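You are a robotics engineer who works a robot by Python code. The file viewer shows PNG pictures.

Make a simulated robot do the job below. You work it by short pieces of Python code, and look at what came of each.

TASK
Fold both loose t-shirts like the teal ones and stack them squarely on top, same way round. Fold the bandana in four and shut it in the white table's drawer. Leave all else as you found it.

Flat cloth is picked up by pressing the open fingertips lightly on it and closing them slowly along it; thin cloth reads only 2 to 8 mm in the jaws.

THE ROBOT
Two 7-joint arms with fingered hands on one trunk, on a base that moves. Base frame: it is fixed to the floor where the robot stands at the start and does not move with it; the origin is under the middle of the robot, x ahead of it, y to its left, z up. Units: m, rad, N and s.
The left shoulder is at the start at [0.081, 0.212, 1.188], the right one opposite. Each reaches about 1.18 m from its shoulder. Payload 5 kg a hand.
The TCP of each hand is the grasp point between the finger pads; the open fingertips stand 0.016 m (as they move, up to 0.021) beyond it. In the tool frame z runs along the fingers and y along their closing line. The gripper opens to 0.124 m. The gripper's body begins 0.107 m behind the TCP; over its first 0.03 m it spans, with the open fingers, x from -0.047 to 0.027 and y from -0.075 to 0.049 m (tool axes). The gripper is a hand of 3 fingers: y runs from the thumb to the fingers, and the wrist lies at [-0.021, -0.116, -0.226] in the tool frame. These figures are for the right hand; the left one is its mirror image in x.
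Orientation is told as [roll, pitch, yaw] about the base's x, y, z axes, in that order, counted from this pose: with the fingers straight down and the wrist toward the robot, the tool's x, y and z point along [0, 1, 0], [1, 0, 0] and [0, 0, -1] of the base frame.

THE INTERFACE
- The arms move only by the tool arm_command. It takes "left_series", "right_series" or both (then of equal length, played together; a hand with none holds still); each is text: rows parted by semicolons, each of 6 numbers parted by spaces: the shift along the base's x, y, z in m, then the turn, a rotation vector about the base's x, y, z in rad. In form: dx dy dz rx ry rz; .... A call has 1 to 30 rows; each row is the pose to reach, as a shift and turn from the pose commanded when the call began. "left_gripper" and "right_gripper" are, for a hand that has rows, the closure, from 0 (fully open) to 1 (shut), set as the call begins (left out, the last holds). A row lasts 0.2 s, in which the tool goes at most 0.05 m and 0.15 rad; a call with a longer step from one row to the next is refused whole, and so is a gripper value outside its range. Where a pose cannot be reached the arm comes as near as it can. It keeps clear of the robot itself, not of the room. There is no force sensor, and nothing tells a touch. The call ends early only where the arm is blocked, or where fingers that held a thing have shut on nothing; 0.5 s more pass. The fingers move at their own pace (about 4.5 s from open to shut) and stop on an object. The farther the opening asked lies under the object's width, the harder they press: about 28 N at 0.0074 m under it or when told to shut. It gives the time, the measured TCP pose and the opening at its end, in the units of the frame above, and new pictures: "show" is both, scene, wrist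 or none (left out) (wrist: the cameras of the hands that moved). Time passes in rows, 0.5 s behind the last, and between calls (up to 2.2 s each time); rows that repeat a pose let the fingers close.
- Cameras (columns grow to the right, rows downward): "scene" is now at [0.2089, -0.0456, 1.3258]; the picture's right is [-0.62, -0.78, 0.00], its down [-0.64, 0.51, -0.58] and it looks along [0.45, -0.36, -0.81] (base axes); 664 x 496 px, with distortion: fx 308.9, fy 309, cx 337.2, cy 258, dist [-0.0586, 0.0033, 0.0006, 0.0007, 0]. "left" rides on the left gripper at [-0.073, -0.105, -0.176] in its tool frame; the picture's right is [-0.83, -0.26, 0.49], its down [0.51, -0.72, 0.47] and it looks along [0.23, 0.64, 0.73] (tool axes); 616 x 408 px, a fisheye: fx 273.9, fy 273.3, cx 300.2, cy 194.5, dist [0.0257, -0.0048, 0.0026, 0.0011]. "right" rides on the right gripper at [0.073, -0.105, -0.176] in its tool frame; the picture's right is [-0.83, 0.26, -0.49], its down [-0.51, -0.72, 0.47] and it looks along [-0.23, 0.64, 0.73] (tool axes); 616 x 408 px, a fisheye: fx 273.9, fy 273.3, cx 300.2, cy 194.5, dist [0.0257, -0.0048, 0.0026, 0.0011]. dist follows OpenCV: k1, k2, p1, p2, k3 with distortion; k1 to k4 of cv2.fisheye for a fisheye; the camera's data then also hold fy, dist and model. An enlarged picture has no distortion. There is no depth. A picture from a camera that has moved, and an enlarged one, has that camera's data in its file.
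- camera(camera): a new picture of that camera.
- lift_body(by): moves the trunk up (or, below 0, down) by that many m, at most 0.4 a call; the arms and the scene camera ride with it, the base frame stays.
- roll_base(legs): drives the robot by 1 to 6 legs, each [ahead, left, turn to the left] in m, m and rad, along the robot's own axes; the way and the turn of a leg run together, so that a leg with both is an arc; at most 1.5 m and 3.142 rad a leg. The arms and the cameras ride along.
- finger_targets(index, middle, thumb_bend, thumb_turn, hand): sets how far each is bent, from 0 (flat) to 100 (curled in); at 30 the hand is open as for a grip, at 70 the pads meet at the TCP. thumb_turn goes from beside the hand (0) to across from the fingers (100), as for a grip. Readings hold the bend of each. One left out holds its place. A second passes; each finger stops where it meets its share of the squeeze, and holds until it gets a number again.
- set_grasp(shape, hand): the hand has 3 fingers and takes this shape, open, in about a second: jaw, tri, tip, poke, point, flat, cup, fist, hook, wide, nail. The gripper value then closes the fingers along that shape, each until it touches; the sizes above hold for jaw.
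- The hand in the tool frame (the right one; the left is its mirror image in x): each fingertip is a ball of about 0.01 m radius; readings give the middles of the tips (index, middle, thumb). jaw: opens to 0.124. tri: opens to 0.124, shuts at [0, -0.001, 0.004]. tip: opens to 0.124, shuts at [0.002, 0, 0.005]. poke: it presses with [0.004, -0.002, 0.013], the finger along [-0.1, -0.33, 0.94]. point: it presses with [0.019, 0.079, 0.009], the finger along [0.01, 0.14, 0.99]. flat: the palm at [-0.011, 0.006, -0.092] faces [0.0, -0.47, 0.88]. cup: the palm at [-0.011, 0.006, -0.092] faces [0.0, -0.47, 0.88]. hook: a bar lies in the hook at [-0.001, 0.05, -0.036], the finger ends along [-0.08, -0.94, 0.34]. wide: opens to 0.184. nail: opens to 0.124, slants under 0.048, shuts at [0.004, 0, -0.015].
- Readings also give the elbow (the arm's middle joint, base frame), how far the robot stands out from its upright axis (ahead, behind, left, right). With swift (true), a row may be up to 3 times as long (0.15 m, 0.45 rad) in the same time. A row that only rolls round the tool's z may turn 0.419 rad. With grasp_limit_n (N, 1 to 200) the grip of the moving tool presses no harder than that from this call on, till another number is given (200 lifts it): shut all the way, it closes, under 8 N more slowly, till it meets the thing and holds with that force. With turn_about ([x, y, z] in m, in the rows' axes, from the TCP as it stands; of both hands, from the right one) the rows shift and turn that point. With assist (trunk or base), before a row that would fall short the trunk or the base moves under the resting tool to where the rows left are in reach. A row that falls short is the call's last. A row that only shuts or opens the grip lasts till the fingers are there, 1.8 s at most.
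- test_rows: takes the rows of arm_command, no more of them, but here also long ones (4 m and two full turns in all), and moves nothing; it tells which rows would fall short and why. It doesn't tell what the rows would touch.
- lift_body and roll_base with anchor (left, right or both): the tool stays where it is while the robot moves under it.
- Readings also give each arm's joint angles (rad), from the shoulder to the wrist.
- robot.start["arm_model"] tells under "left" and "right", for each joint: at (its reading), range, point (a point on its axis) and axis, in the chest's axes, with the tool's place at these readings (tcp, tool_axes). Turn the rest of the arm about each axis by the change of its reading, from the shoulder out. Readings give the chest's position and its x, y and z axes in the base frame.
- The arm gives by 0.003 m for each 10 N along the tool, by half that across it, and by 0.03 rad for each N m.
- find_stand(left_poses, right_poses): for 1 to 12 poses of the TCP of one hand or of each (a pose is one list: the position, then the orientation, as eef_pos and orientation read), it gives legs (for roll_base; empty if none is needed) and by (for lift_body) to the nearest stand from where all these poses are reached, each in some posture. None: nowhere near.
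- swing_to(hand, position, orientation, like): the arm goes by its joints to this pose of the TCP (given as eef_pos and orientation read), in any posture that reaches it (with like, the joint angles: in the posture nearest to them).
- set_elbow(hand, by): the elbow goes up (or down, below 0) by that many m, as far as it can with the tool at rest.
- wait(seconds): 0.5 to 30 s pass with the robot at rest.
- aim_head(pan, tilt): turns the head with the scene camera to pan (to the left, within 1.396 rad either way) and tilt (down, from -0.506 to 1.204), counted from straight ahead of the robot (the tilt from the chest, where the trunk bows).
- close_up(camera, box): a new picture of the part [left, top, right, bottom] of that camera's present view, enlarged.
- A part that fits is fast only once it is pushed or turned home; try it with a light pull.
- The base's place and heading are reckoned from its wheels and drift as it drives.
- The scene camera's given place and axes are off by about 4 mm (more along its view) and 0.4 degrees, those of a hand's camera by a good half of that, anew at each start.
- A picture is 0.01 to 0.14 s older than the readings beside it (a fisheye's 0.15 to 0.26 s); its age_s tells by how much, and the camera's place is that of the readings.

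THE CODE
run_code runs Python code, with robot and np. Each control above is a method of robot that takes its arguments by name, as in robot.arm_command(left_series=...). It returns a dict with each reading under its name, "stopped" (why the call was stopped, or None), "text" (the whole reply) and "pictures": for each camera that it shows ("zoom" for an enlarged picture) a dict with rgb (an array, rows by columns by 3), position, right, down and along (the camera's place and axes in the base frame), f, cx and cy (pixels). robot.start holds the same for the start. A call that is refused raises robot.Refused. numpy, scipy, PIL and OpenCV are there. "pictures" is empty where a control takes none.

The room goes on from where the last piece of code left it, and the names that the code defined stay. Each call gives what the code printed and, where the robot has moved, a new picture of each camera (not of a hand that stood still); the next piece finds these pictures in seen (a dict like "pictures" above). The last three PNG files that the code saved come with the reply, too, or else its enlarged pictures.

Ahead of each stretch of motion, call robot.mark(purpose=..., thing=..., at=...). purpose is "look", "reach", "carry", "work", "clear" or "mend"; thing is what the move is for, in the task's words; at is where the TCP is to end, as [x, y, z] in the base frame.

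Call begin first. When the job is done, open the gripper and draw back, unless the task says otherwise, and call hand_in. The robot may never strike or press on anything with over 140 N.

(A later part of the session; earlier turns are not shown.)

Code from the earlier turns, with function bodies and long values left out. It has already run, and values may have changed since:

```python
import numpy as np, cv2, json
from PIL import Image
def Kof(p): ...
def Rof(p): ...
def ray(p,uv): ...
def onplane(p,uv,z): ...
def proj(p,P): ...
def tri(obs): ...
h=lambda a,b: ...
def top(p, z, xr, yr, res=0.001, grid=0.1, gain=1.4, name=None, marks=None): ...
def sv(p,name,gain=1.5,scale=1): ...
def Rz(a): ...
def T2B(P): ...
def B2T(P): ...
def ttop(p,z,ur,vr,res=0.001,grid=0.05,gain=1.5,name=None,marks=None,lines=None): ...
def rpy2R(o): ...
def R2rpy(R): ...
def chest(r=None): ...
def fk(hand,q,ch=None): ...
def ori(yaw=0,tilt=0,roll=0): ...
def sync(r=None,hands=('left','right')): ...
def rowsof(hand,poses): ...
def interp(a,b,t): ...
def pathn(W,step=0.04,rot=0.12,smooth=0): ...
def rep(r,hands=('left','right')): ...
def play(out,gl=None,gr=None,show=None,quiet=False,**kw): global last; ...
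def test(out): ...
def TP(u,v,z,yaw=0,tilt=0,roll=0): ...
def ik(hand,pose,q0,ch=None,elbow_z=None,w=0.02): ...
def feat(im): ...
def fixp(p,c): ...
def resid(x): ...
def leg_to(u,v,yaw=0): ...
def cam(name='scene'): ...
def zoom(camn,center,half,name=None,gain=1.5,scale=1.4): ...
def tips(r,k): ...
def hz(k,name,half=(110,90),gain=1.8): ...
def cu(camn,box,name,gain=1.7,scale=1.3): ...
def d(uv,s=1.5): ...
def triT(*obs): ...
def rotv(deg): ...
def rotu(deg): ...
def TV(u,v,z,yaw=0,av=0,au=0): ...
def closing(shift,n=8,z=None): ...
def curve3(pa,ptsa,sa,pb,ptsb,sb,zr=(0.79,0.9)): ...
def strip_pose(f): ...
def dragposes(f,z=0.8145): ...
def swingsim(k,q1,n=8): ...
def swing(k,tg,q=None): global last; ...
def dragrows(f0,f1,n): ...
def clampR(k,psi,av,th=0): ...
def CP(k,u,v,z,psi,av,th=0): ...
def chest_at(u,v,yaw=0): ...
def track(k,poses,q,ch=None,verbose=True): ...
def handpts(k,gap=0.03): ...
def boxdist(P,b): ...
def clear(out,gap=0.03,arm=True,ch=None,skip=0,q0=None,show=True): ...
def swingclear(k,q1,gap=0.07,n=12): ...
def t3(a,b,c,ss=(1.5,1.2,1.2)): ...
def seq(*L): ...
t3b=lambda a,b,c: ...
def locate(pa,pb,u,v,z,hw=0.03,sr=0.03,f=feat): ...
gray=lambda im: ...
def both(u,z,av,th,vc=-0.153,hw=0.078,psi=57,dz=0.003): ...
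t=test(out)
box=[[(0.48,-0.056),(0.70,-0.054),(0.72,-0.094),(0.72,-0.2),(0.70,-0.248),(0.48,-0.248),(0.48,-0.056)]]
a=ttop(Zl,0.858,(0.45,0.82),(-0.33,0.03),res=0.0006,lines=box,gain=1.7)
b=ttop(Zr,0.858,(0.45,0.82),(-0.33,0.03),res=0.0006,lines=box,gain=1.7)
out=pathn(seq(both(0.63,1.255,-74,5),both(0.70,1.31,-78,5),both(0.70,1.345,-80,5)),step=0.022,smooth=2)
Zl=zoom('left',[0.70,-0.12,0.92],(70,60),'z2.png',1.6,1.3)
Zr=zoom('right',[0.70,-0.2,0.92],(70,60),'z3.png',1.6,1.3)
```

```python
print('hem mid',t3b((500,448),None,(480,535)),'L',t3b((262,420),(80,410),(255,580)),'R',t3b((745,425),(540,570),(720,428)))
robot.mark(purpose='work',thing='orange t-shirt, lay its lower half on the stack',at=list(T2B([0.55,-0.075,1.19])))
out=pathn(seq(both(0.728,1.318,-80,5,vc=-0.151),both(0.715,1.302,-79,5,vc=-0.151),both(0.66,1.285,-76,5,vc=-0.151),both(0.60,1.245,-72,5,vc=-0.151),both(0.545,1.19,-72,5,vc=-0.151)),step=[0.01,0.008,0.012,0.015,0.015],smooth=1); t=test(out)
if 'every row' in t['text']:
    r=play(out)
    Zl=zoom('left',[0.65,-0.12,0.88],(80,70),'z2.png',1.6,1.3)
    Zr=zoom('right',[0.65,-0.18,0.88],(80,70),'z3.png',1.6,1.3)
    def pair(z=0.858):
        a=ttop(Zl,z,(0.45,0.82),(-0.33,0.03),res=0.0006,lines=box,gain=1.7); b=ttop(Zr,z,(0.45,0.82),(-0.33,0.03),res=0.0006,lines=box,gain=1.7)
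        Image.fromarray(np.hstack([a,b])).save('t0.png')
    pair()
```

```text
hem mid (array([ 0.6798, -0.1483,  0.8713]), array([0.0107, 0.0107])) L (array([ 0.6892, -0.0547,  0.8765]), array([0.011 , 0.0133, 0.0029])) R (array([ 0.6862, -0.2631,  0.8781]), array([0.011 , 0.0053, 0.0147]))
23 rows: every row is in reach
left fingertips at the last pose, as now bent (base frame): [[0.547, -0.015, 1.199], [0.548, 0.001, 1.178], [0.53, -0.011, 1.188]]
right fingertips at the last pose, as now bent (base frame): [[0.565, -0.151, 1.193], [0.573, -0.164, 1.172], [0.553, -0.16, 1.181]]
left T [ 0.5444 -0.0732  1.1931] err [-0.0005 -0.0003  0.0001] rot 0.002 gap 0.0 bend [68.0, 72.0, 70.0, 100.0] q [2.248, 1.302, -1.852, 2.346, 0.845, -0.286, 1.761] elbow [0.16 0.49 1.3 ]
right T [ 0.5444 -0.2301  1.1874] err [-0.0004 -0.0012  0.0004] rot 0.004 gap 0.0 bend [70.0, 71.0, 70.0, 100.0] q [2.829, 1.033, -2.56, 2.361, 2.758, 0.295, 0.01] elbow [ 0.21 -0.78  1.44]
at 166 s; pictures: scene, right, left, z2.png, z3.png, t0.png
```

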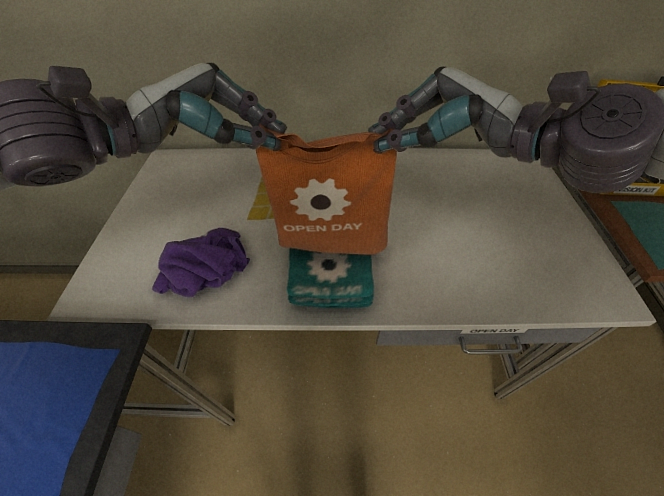

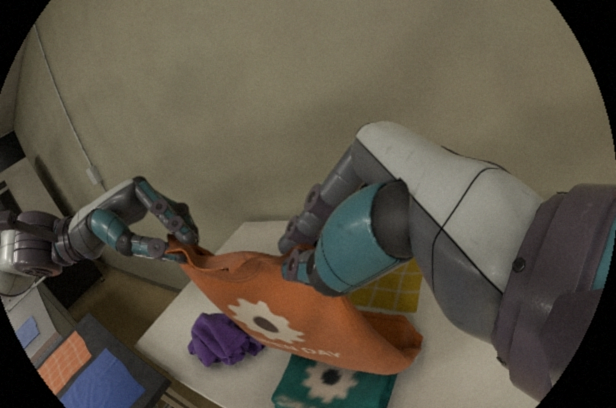

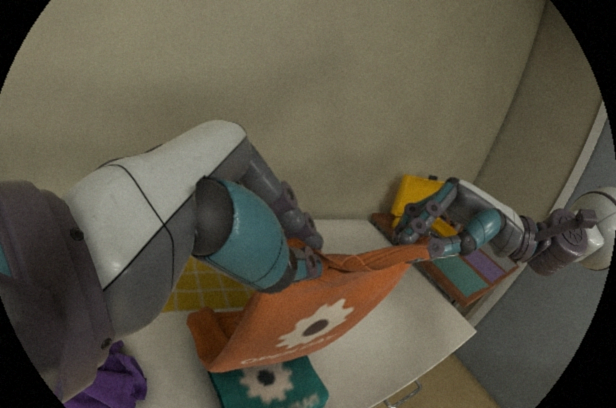

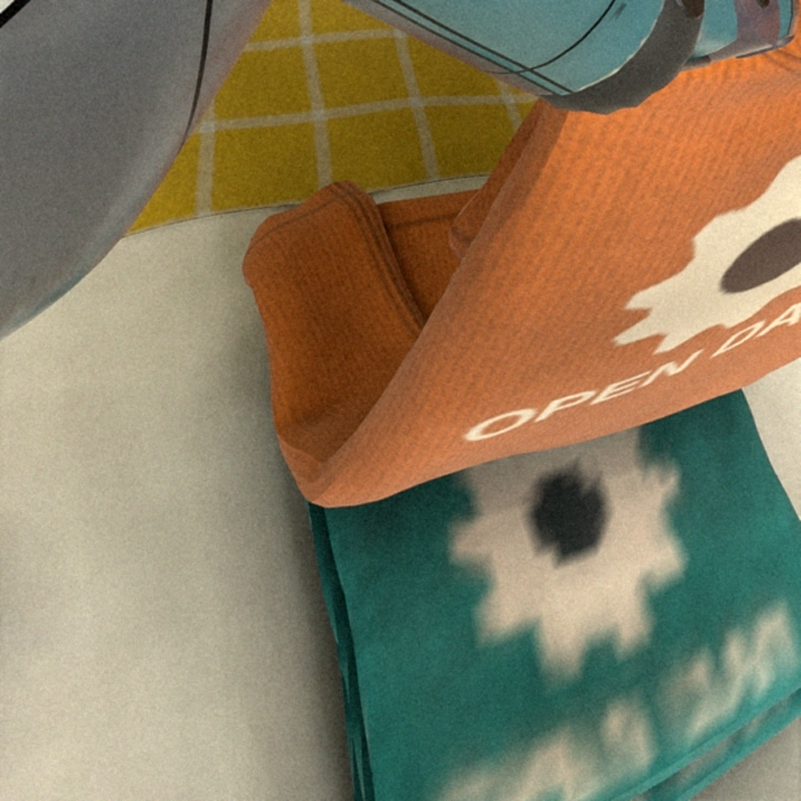

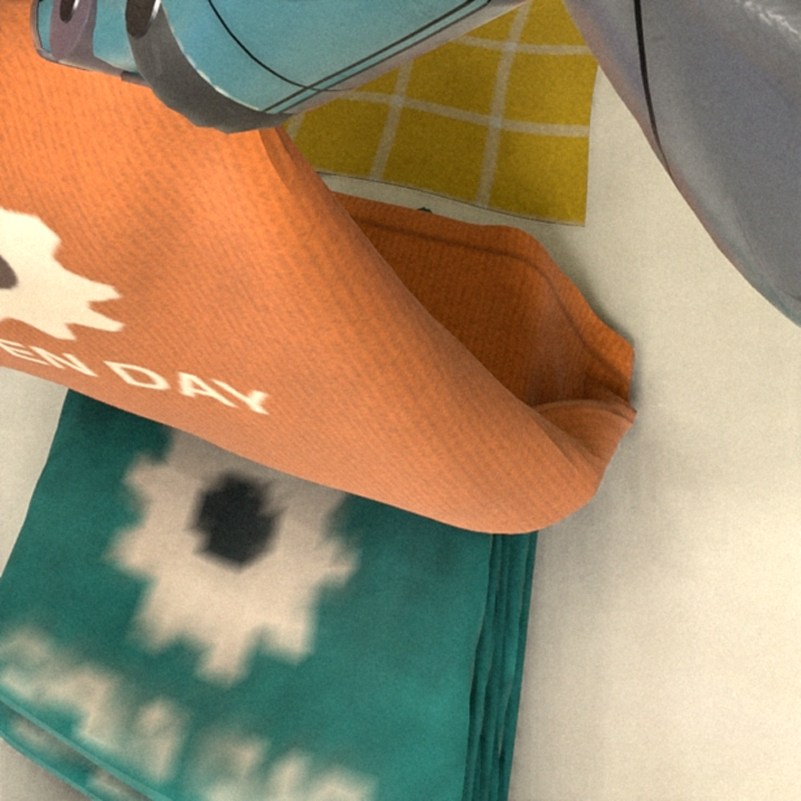

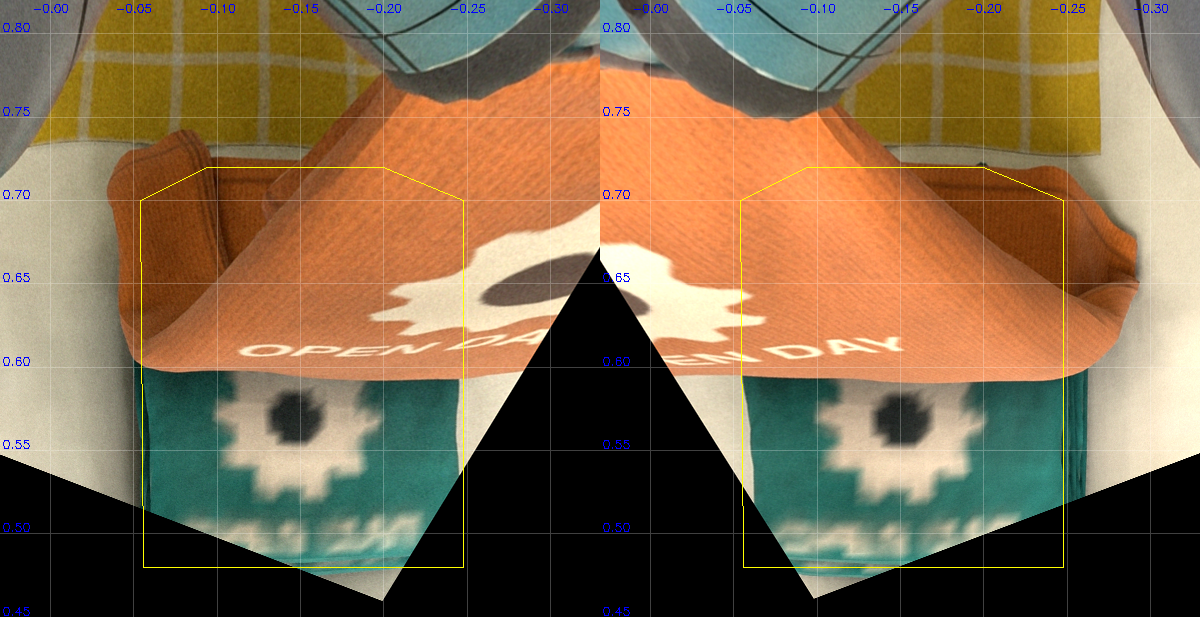

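```python
robot.mark(purpose='mend',thing='orange t-shirt, back to the table',at=list(T2B([0.72,-0.52,1.345])))
out=pathn(seq(both(0.62,1.262,-74,5),both(0.69,1.315,-78,5),both(0.72,1.345,-80,5)),step=0.025,smooth=2)
r=play(out,quiet=True)
last=robot.roll_base(legs=[leg_to(-0.06,-0.605)]); sync(); rep(last); print(last['robot x, y, heading'],last['stopped'])
S_=seq(both(0.88,1.27,-80,5,vc=-0.585),both(0.885,1.25,-80,5,vc=-0.585),both(0.875,1.247,-80,5,vc=-0.615),both(0.80,1.225,-75,5,vc=-0.61),both(0.70,1.14,-68,6,vc=-0.60),both(0.58,1.02,-55,8,vc=-0.60))
out=pathn(S_,step=[0.03,0.01,0.01,0.02,0.025,0.025],smooth=1); t=test(out)
if 'every row' in t['text']:
    r=play(out)
    Zs=zoom('scene',[0.72,-0.60,0.82],(90,70),'z1.png',1.6,1.5)
    Zl=zoom('left',[0.75,-0.55,0.82],(80,70),'z2.png',1.6,1.3)
    Zr=zoom('right',[0.75,-0.66,0.82],(80,70),'z3.png',1.6,1.3)
```

```text
left T [ 0.7151 -0.5005  1.3477] err [0. 0. 0.] rot 0.000 gap 0.0 bend [68.0, 72.0, 70.0, 100.0] q [2.461, 0.983, -1.822, 1.796, 2.004, -0.454, 0.923] elbow [ 0.27 -0.01  1.39]
right T [ 0.7153 -0.657   1.3422] err [0. 0. 0.] rot 0.000 gap 0.0 bend [69.0, 71.0, 70.0, 100.0] q [2.717, 0.867, -2.185, 1.813, 2.327, -0.257, 0.738] elbow [ 0.27 -1.15  1.47]
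[0.0226, -0.6144, 0.158] None
31 rows: every row is in reach
left fingertips at the last pose, as now bent (base frame): [[0.646, -0.456, 1.03], [0.651, -0.438, 1.011], [0.633, -0.45, 1.015]]
right fingertips at the last pose, as now bent (base frame): [[0.665, -0.59, 1.023], [0.678, -0.602, 1.005], [0.656, -0.6, 1.008]]
left T [ 0.5794 -0.5232  1.0239] err [-0.0004 -0.0013  0.0009] rot 0.005 gap 0.0 bend [68.0, 72.0, 70.0, 100.0] q [2.089, 1.094, -2.185, 2.164, 2.012, 0.445, 0.12] elbow [0.24 0.03 1.27]
right T [ 0.5799 -0.6794  1.017 ] err [ 0.0001 -0.0014 -0.    ] rot 0.004 gap 0.0 bend [70.0, 71.0, 70.0, 100.0] q [2.054, 1.119, -2.164, 2.159, 1.977, 0.438, 0.14] elbow [ 0.24 -1.23  1.26]
at 182 s; pictures: scene, right, left, z1.png, z2.png, z3.png
```

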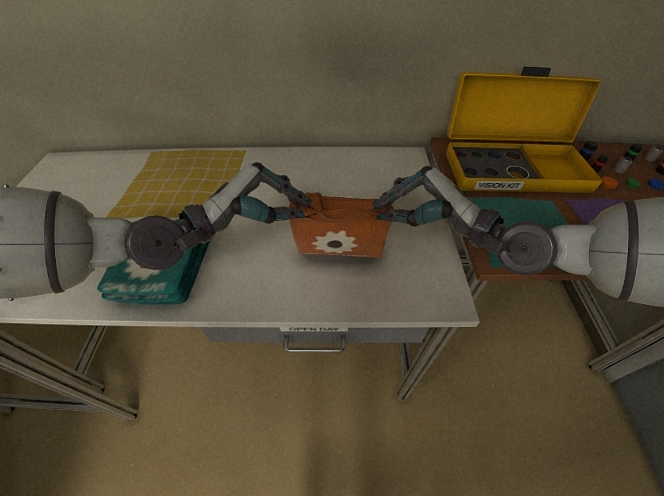

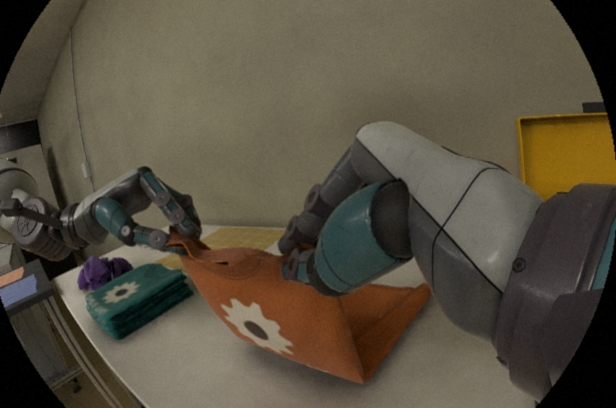

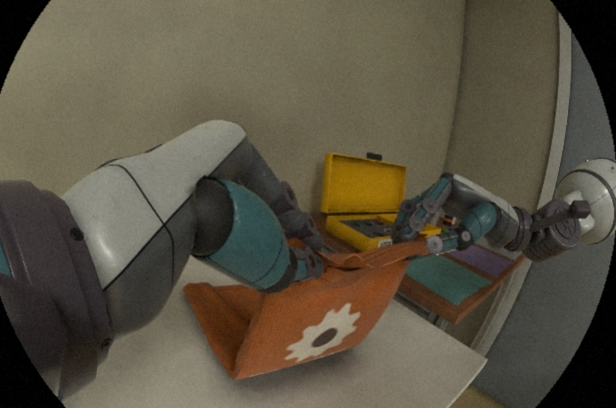

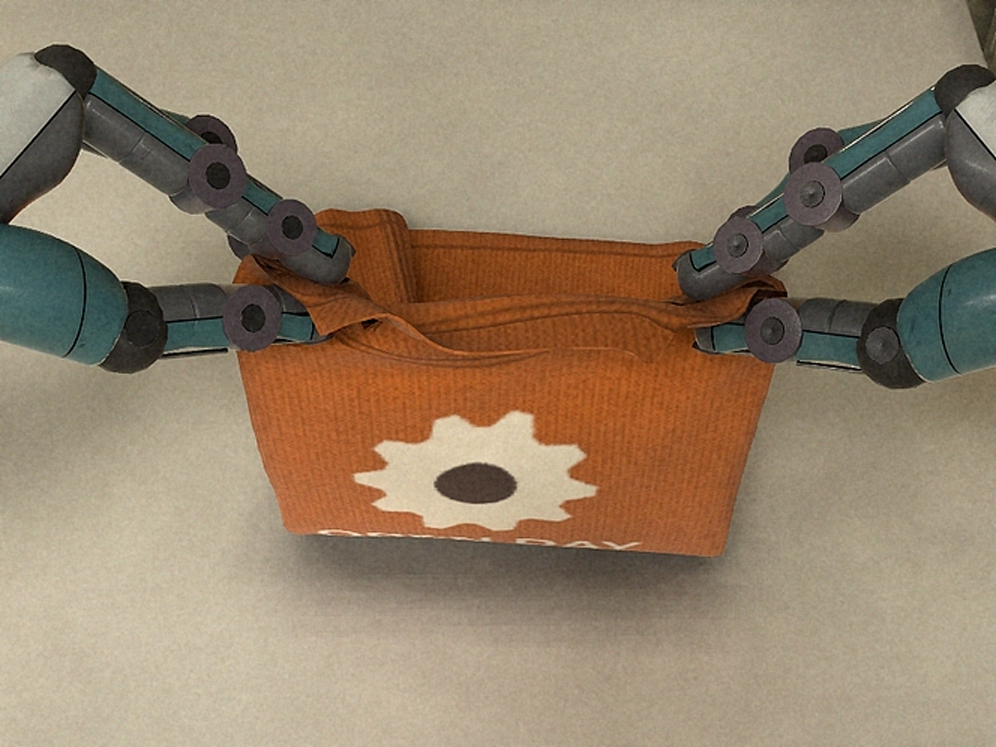

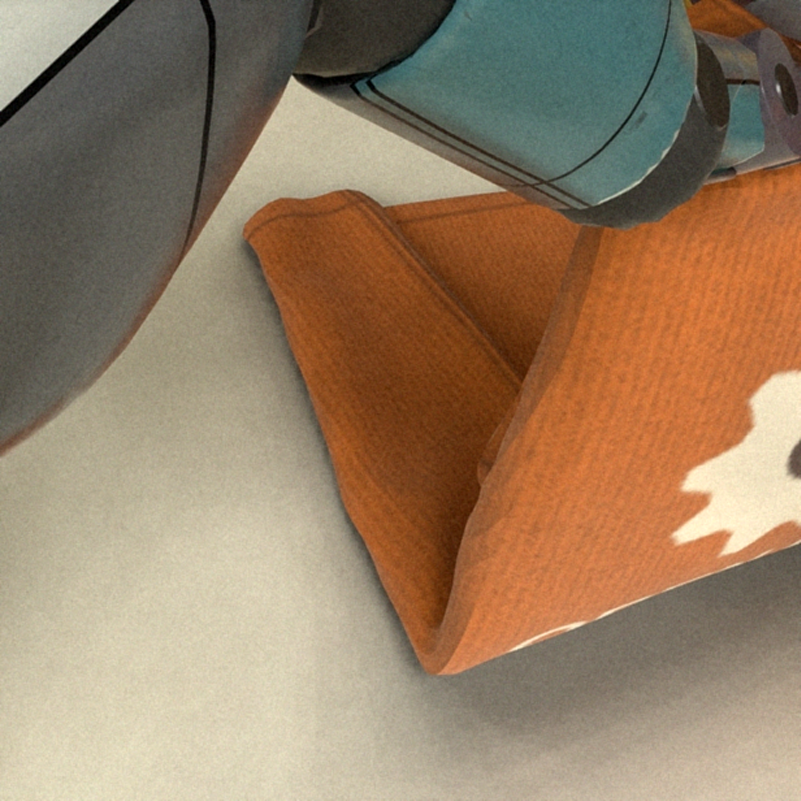

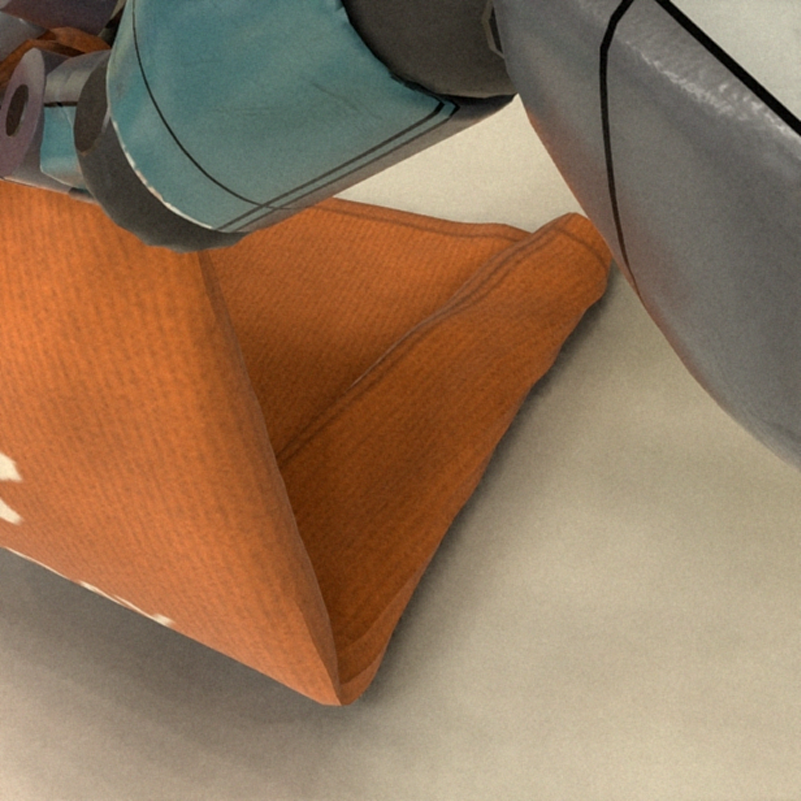

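```python
robot.mark(purpose='mend',thing='orange t-shirt, lay it down',at=list(T2B([0.414,-0.522,0.80])))
S_=seq(both(0.48,0.92,-35,14,vc=-0.60,dz=0.002),both(0.425,0.845,-5,20,vc=-0.60,dz=0.001),both(0.412,0.805,12,22,vc=-0.60,dz=0))
out=pathn(S_,step=0.022,rot=0.11,smooth=1); t=test(out); clear(out,gap=0.0)
if 'every row' in t['text']:
    r=play(out)
    Zs=zoom('scene',[0.62,-0.60,0.80],(115,95),'z1.png',1.6,1.5)
    ttop(Zs,0.805,(0.36,0.92),(-0.80,-0.40),res=0.0006,name='t0.png')
```

```text
15 rows: every row is in reach
left fingertips at the last pose, as now bent (base frame): [[0.474, -0.482, 0.808], [0.492, -0.462, 0.809], [0.478, -0.47, 0.792]]
right fingertips at the last pose, as now bent (base frame): [[0.494, -0.615, 0.806], [0.517, -0.626, 0.809], [0.503, -0.625, 0.792]]
left clear {'table': (0.011, 14, 1), 'drawer': (0.031, 14, 2)} ik worst 0.0 q end [ 1.5   0.92 -2.29  1.88  1.1   1.26 -0.51]
right clear {'table': (0.011, 14, 1), 'drawer': (0.031, 14, 2)} ik worst 0.0 q end [ 1.48  0.94 -2.27  1.88  1.09  1.26 -0.5 ]
left T [ 0.4111 -0.5229  0.8056] err [-0.0007 -0.001   0.0006] rot 0.005 gap 0.0 bend [68.0, 72.0, 70.0, 100.0] q [1.382, 0.972, -2.124, 1.888, 1.023, 1.175, -0.461] elbow [ 0.23 -0.01  1.09]
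right T [ 0.4116 -0.679   0.8049] err [-0.0002 -0.001  -0.0001] rot 0.003 gap 0.0 bend [70.0, 71.0, 70.0, 100.0] q [1.353, 0.991, -2.089, 1.883, 1.0, 1.178, -0.445] elbow [ 0.22 -1.19  1.08]
at 186 s; pictures: scene, right, left, z1.png, t0.png
```

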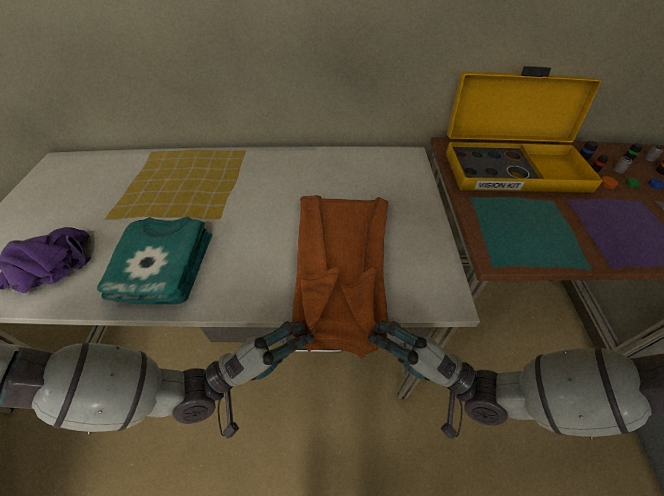

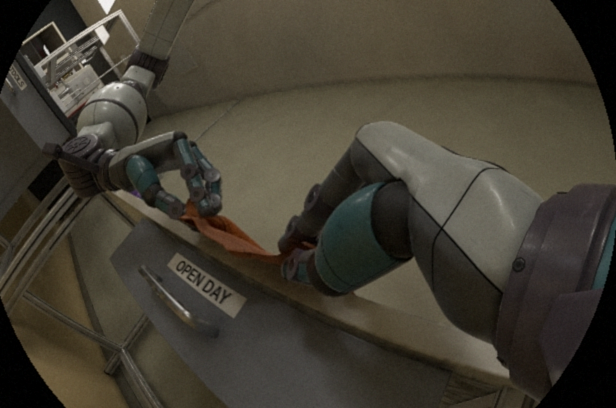

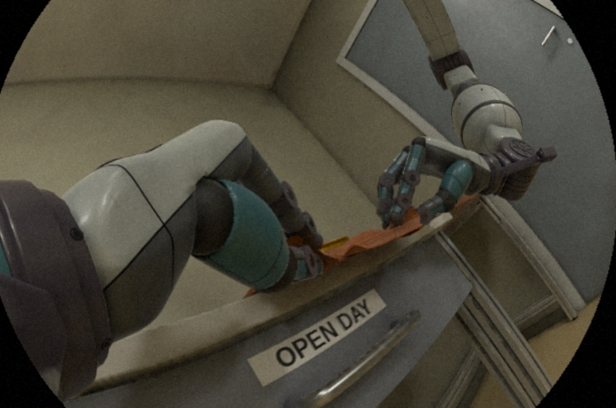

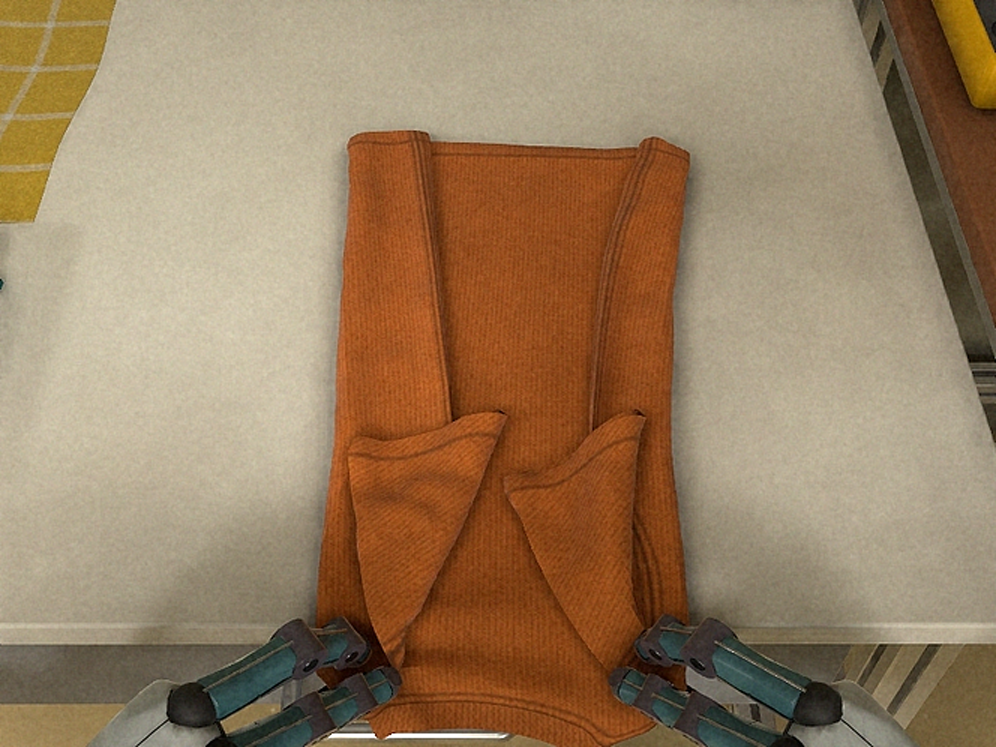

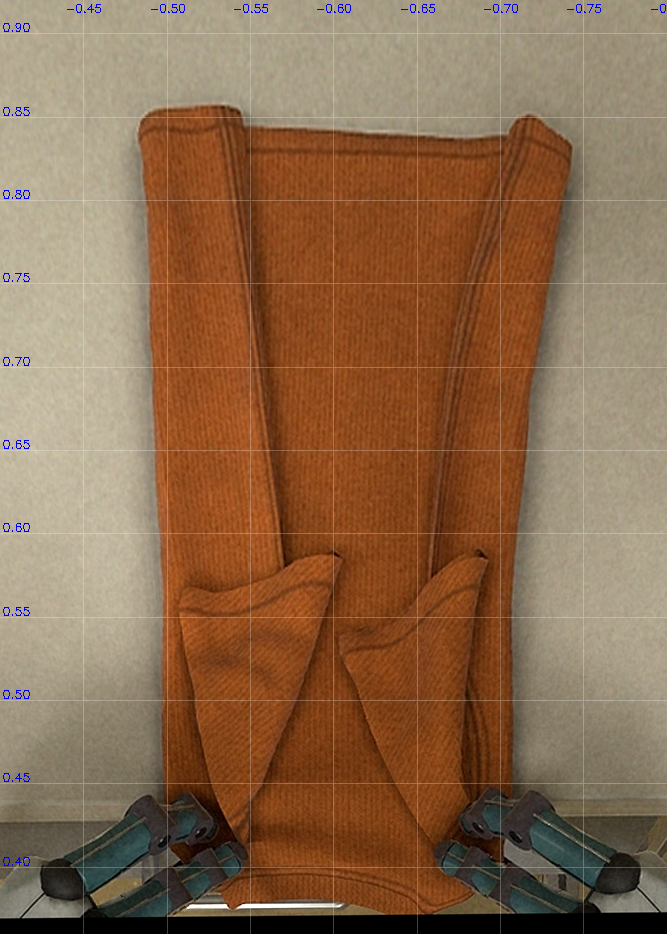

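```python
robot.mark(purpose='clear',thing='orange t-shirt',at=list(T2B([0.40,-0.46,0.82])))
S_=seq(both(0.411,0.803,12,22,vc=-0.60,dz=0,hw=0.080),both(0.40,0.803,12,22,vc=-0.60,dz=0,hw=0.125),both(0.39,0.86,0,32,vc=-0.60,dz=0,hw=0.16))
out=pathn(S_,step=[0.0006,0.015,0.025])
r=play(out,gl=0.7,gr=0.7,quiet=True)
robot.mark(purpose='mend',thing='orange t-shirt, hem flaps',at=list(T2B([0.78,-0.50,0.86])))
W={'left':[TP(0.52,-0.44,0.92,-50,35),TP(0.77,-0.48,0.87,-25,0)],'right':[TP(0.52,-0.76,0.92,50,35),TP(0.77,-0.745,0.87,25,0)]}
out=pathn(W,step=0.04,rot=0.13,smooth=2); t=test(out); clear(out)
if 'every row' in t['text']:
    r=play(out)
    Zs=zoom('scene',[0.75,-0.61,0.80],(70,50),'z1.png',1.6,1.5)
    Zl=zoom('left',[0.80,-0.62,0.81],(130,110),'z2.png',1.6,1.3)
    Zr=zoom('right',[0.80,-0.60,0.81],(130,110),'z3.png',1.6,1.3)
```

```text
11 rows: every row is in reach
left fingertips at the last pose, as now bent (base frame): [[0.849, -0.392, 0.866], [0.855, -0.369, 0.866], [0.795, -0.367, 0.867]]
right fingertips at the last pose, as now bent (base frame): [[0.883, -0.614, 0.865], [0.897, -0.634, 0.865], [0.839, -0.654, 0.867]]
left clear {'table': (0.049, 0, 2)} ik worst 0.0338 q end [ 2.18  0.6  -2.22  1.59  1.15 -0.5   0.9 ]
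right clear {'table': (0.049, 0, 2)} ik worst 0.0338 q end [ 2.19  0.65 -2.24  1.6   1.17 -0.48  0.84]
left T [ 0.7692 -0.4813  0.8704] err [-0.0006 -0.0014  0.0004] rot 0.003 gap 0.0374 bend [58.0, 58.0, 58.0, 100.0] q [1.285, 0.578, -0.867, 1.588, 0.796, -1.182, 0.304] elbow [ 0.33 -0.15  1.01]
right T [ 0.7702 -0.7467  0.8696] err [ 0.0004 -0.0016 -0.0004] rot 0.003 gap 0.039 bend [58.0, 58.0, 57.0, 100.0] q [1.293, 0.649, -0.888, 1.597, 0.845, -1.14, 0.293] elbow [ 0.32 -1.08  1.03]
at 197 s; pictures: scene, right, left, z1.png, z2.png, z3.png
```

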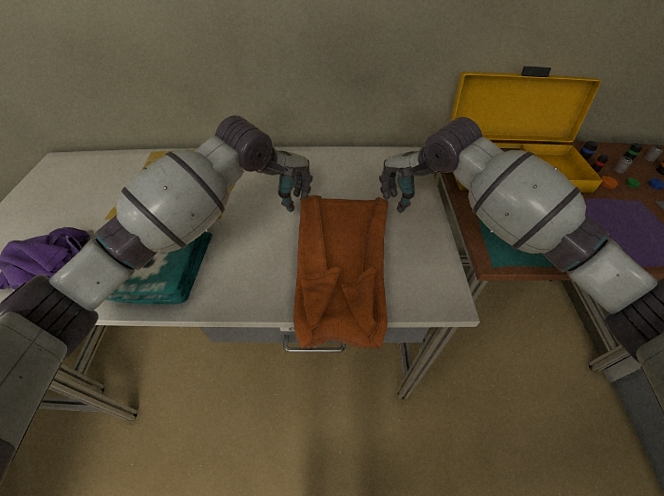

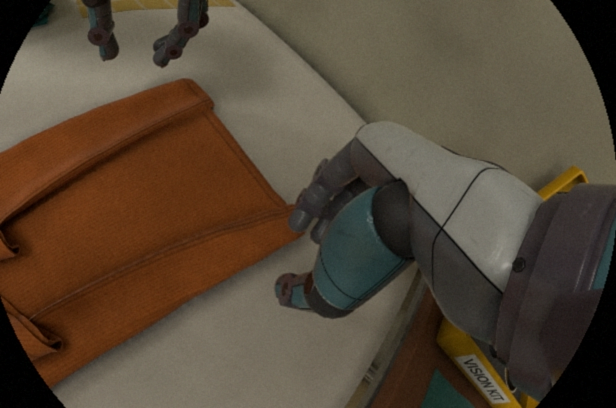

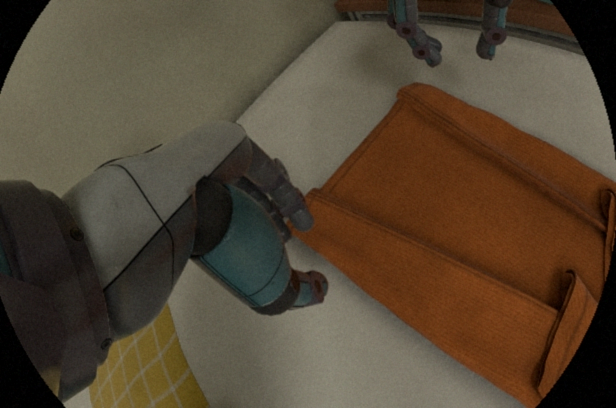

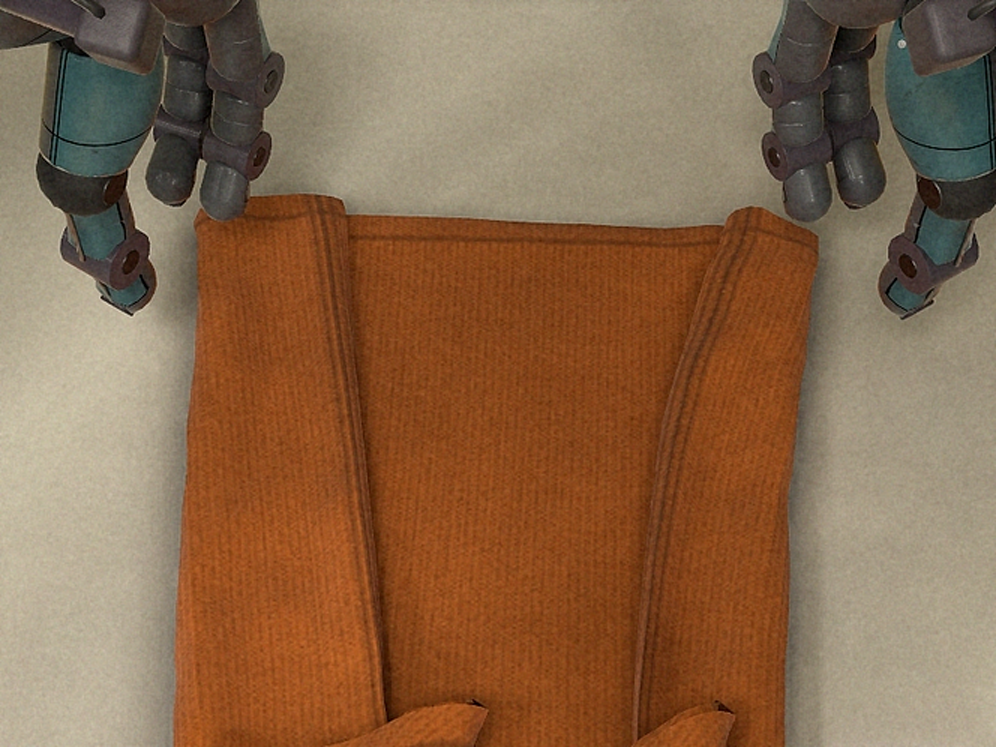

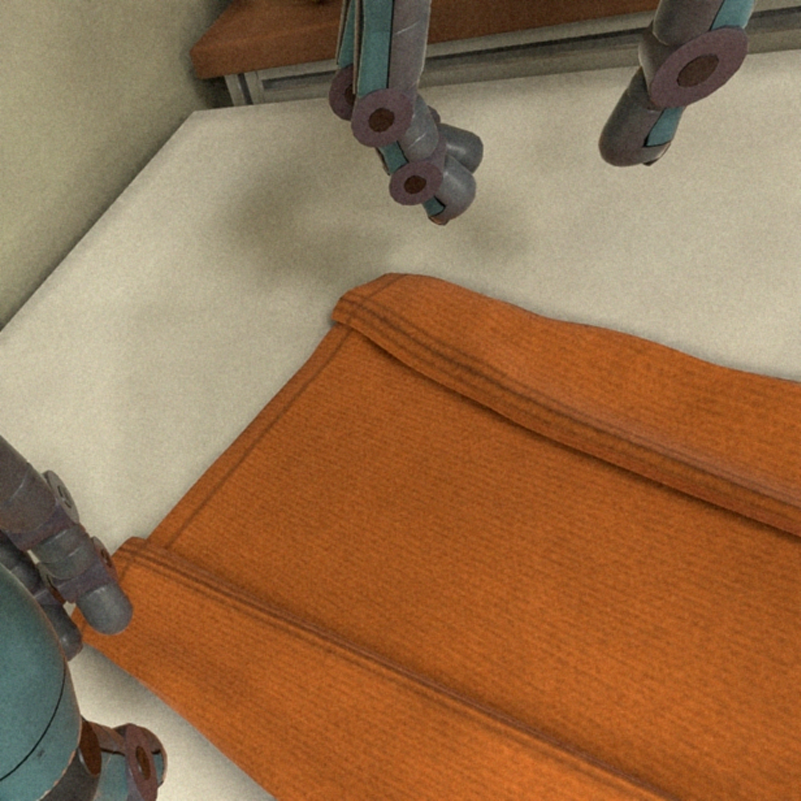

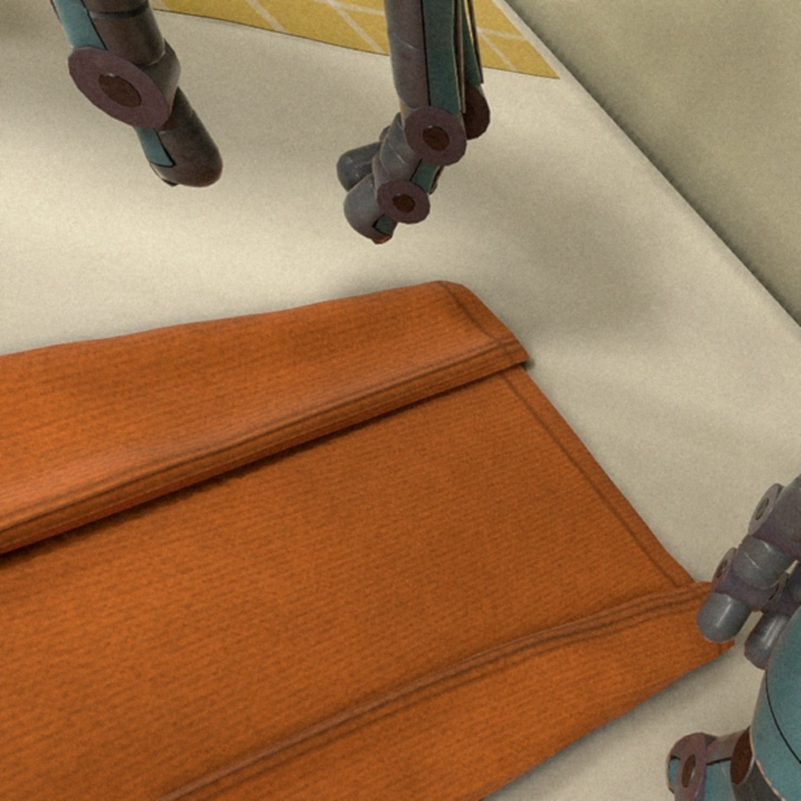

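```python
def at_tip(k,which,u,v,zb,R,tipsv=None):
    """pose that puts the fingertip pair (or the thumb) with its underside at zb"""
    T=np.array(tipsv if tipsv is not None else last[k+'_fingertips'])
    c=T[:2].mean(0) if which=='f' else T[2] if which=='t' else T.mean(0)
    return (T2B([u,v,zb+0.01])-R@c,R)
FT={k:np.array(last[k+'_fingertips']) for k in ('left','right')}
def fl(v,zb,u=0.812): return at_tip('left','f',u,v,zb,ori(-80,-14),FT['left'])
def fr(v,zb,u=0.806): return at_tip('right','f',u,v,zb,ori(80,-14),FT['right'])
robot.mark(purpose='mend',thing='orange t-shirt, hem flaps',at=list(fr(-0.69,0.807)[0]))
W={'left':[fl(-0.515,0.825),fl(-0.515,0.8075),fl(-0.54,0.8075)],'right':[fr(-0.719,0.825),fr(-0.719,0.8075),fr(-0.689,0.8075)]}
out=pathn(W,step=[0.03,0.008,0.005],rot=0.14); t=test(out); clear(out,skip=3)
if 'every row' in t['text']:
    r=play(out)
    Zs=zoom('scene',[0.75,-0.61,0.80],(70,50),'z1.png',1.6,1.5)
    print(tips(r,'left'),tips(r,'right'))
```

```text
17 rows: every row is in reach
left fingertips at the last pose, as now bent (base frame): [[0.864, -0.432, 0.818], [0.886, -0.425, 0.818], [0.855, -0.377, 0.833]]
right fingertips at the last pose, as now bent (base frame): [[0.88, -0.577, 0.817], [0.904, -0.577, 0.817], [0.887, -0.634, 0.834]]
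left clear {'table': (0.041, 16, 3)} ik worst 0.0 q end [ 1.51  0.32 -0.99  1.01  1.27 -1.38 -0.9 ]
right clear {'table': (0.041, 10, 3)} ik worst 0.0 q end [ 1.5   0.4  -1.01  1.06  1.32 -1.37 -0.9 ]
left T [ 0.8041 -0.5162  0.83  ] err [-0.0005 -0.0015  0.0009] rot 0.003 gap 0.0374 bend [58.0, 58.0, 58.0, 100.0] q [1.515, 0.326, -1.007, 1.007, 1.288, -1.374, -0.892] elbow [ 0.42 -0.26  1.07]
right T [ 0.7984 -0.7169  0.8291] err [ 0.0002 -0.0017 -0.0003] rot 0.006 gap 0.039 bend [58.0, 58.0, 57.0, 100.0] q [1.508, 0.408, -1.025, 1.058, 1.335, -1.365, -0.901] elbow [ 0.41 -0.97  1.07]
[[ 0.7994 -0.5437  0.8184]
 [ 0.8231 -0.539   0.8184]
 [ 0.7993 -0.4877  0.8327]] [[ 0.7942 -0.6895  0.8181]
 [ 0.8178 -0.6926  0.8168]
 [ 0.7924 -0.7463  0.8337]]
at 201 s; pictures: scene, right, left, z1.png
```

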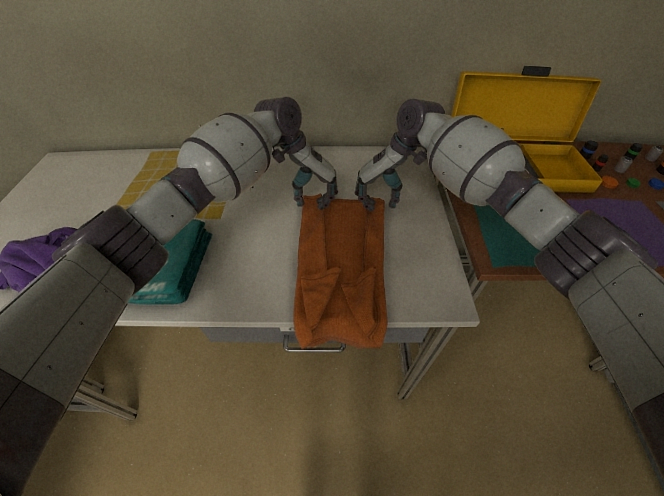

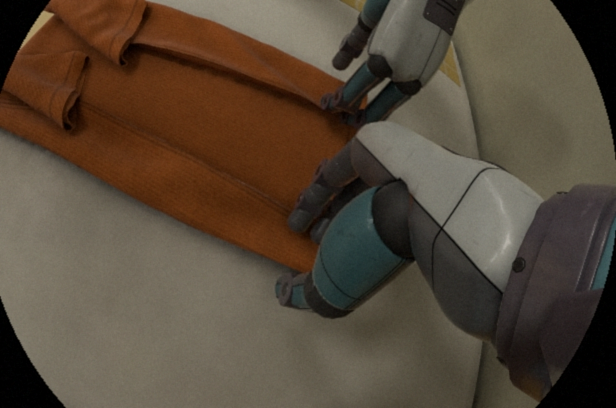

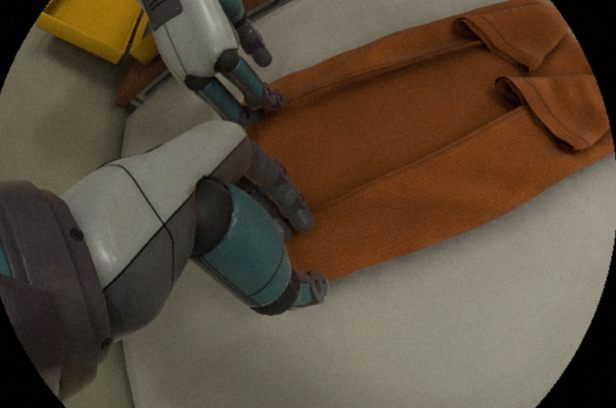

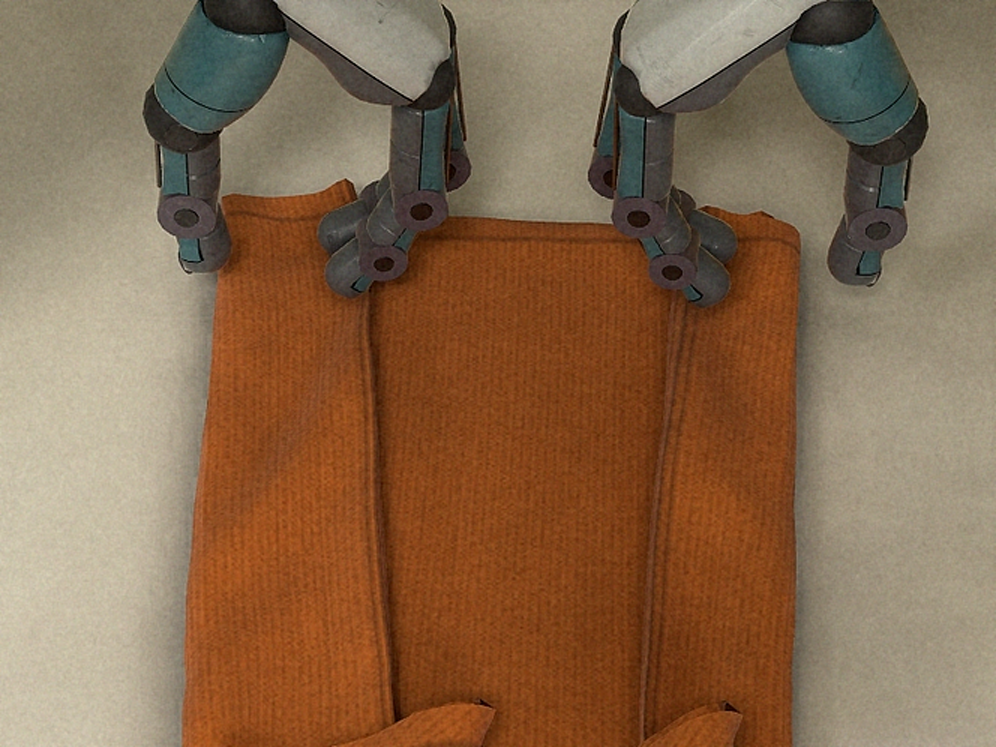

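```python
W={'left':[fl(-0.538,0.818),fl(-0.520,0.818),fl(-0.520,0.8058),fl(-0.538,0.8058)],'right':[fr(-0.692,0.82),fr(-0.716,0.82),fr(-0.716,0.806),fr(-0.662,0.806)]}
out=pathn(W,step=[0.012,0.02,0.007,0.005],rot=0.14); t=test(out)
if 'every row' in t['text']:
    r=play(out)
    Zs=zoom('scene',[0.75,-0.61,0.80],(70,50),'z1.png',1.6,1.5)
    ttop(Zs,0.807,(0.58,0.92),(-0.80,-0.42),res=0.0006,name='t0.png',grid=0.025)
```

```text
17 rows: every row is in reach
left fingertips at the last pose, as now bent (base frame): [[0.863, -0.43, 0.817], [0.886, -0.423, 0.817], [0.854, -0.375, 0.831]]
right fingertips at the last pose, as now bent (base frame): [[0.876, -0.551, 0.816], [0.9, -0.551, 0.816], [0.883, -0.607, 0.832]]
left T [ 0.8045 -0.5137  0.8286] err [-0.0001 -0.0009  0.0012] rot 0.003 gap 0.0374 bend [58.0, 58.0, 58.0, 100.0] q [1.518, 0.332, -1.019, 1.005, 1.299, -1.367, -0.895] elbow [ 0.42 -0.26  1.07]
right T [ 0.7993 -0.69    0.8278] err [ 0.0011 -0.0016 -0.0001] rot 0.007 gap 0.039 bend [58.0, 58.0, 57.0, 100.0] q [1.515, 0.374, -1.038, 1.045, 1.325, -1.354, -0.876] elbow [ 0.42 -0.95  1.07]
at 205 s; pictures: scene, right, z1.png, t0.png
```

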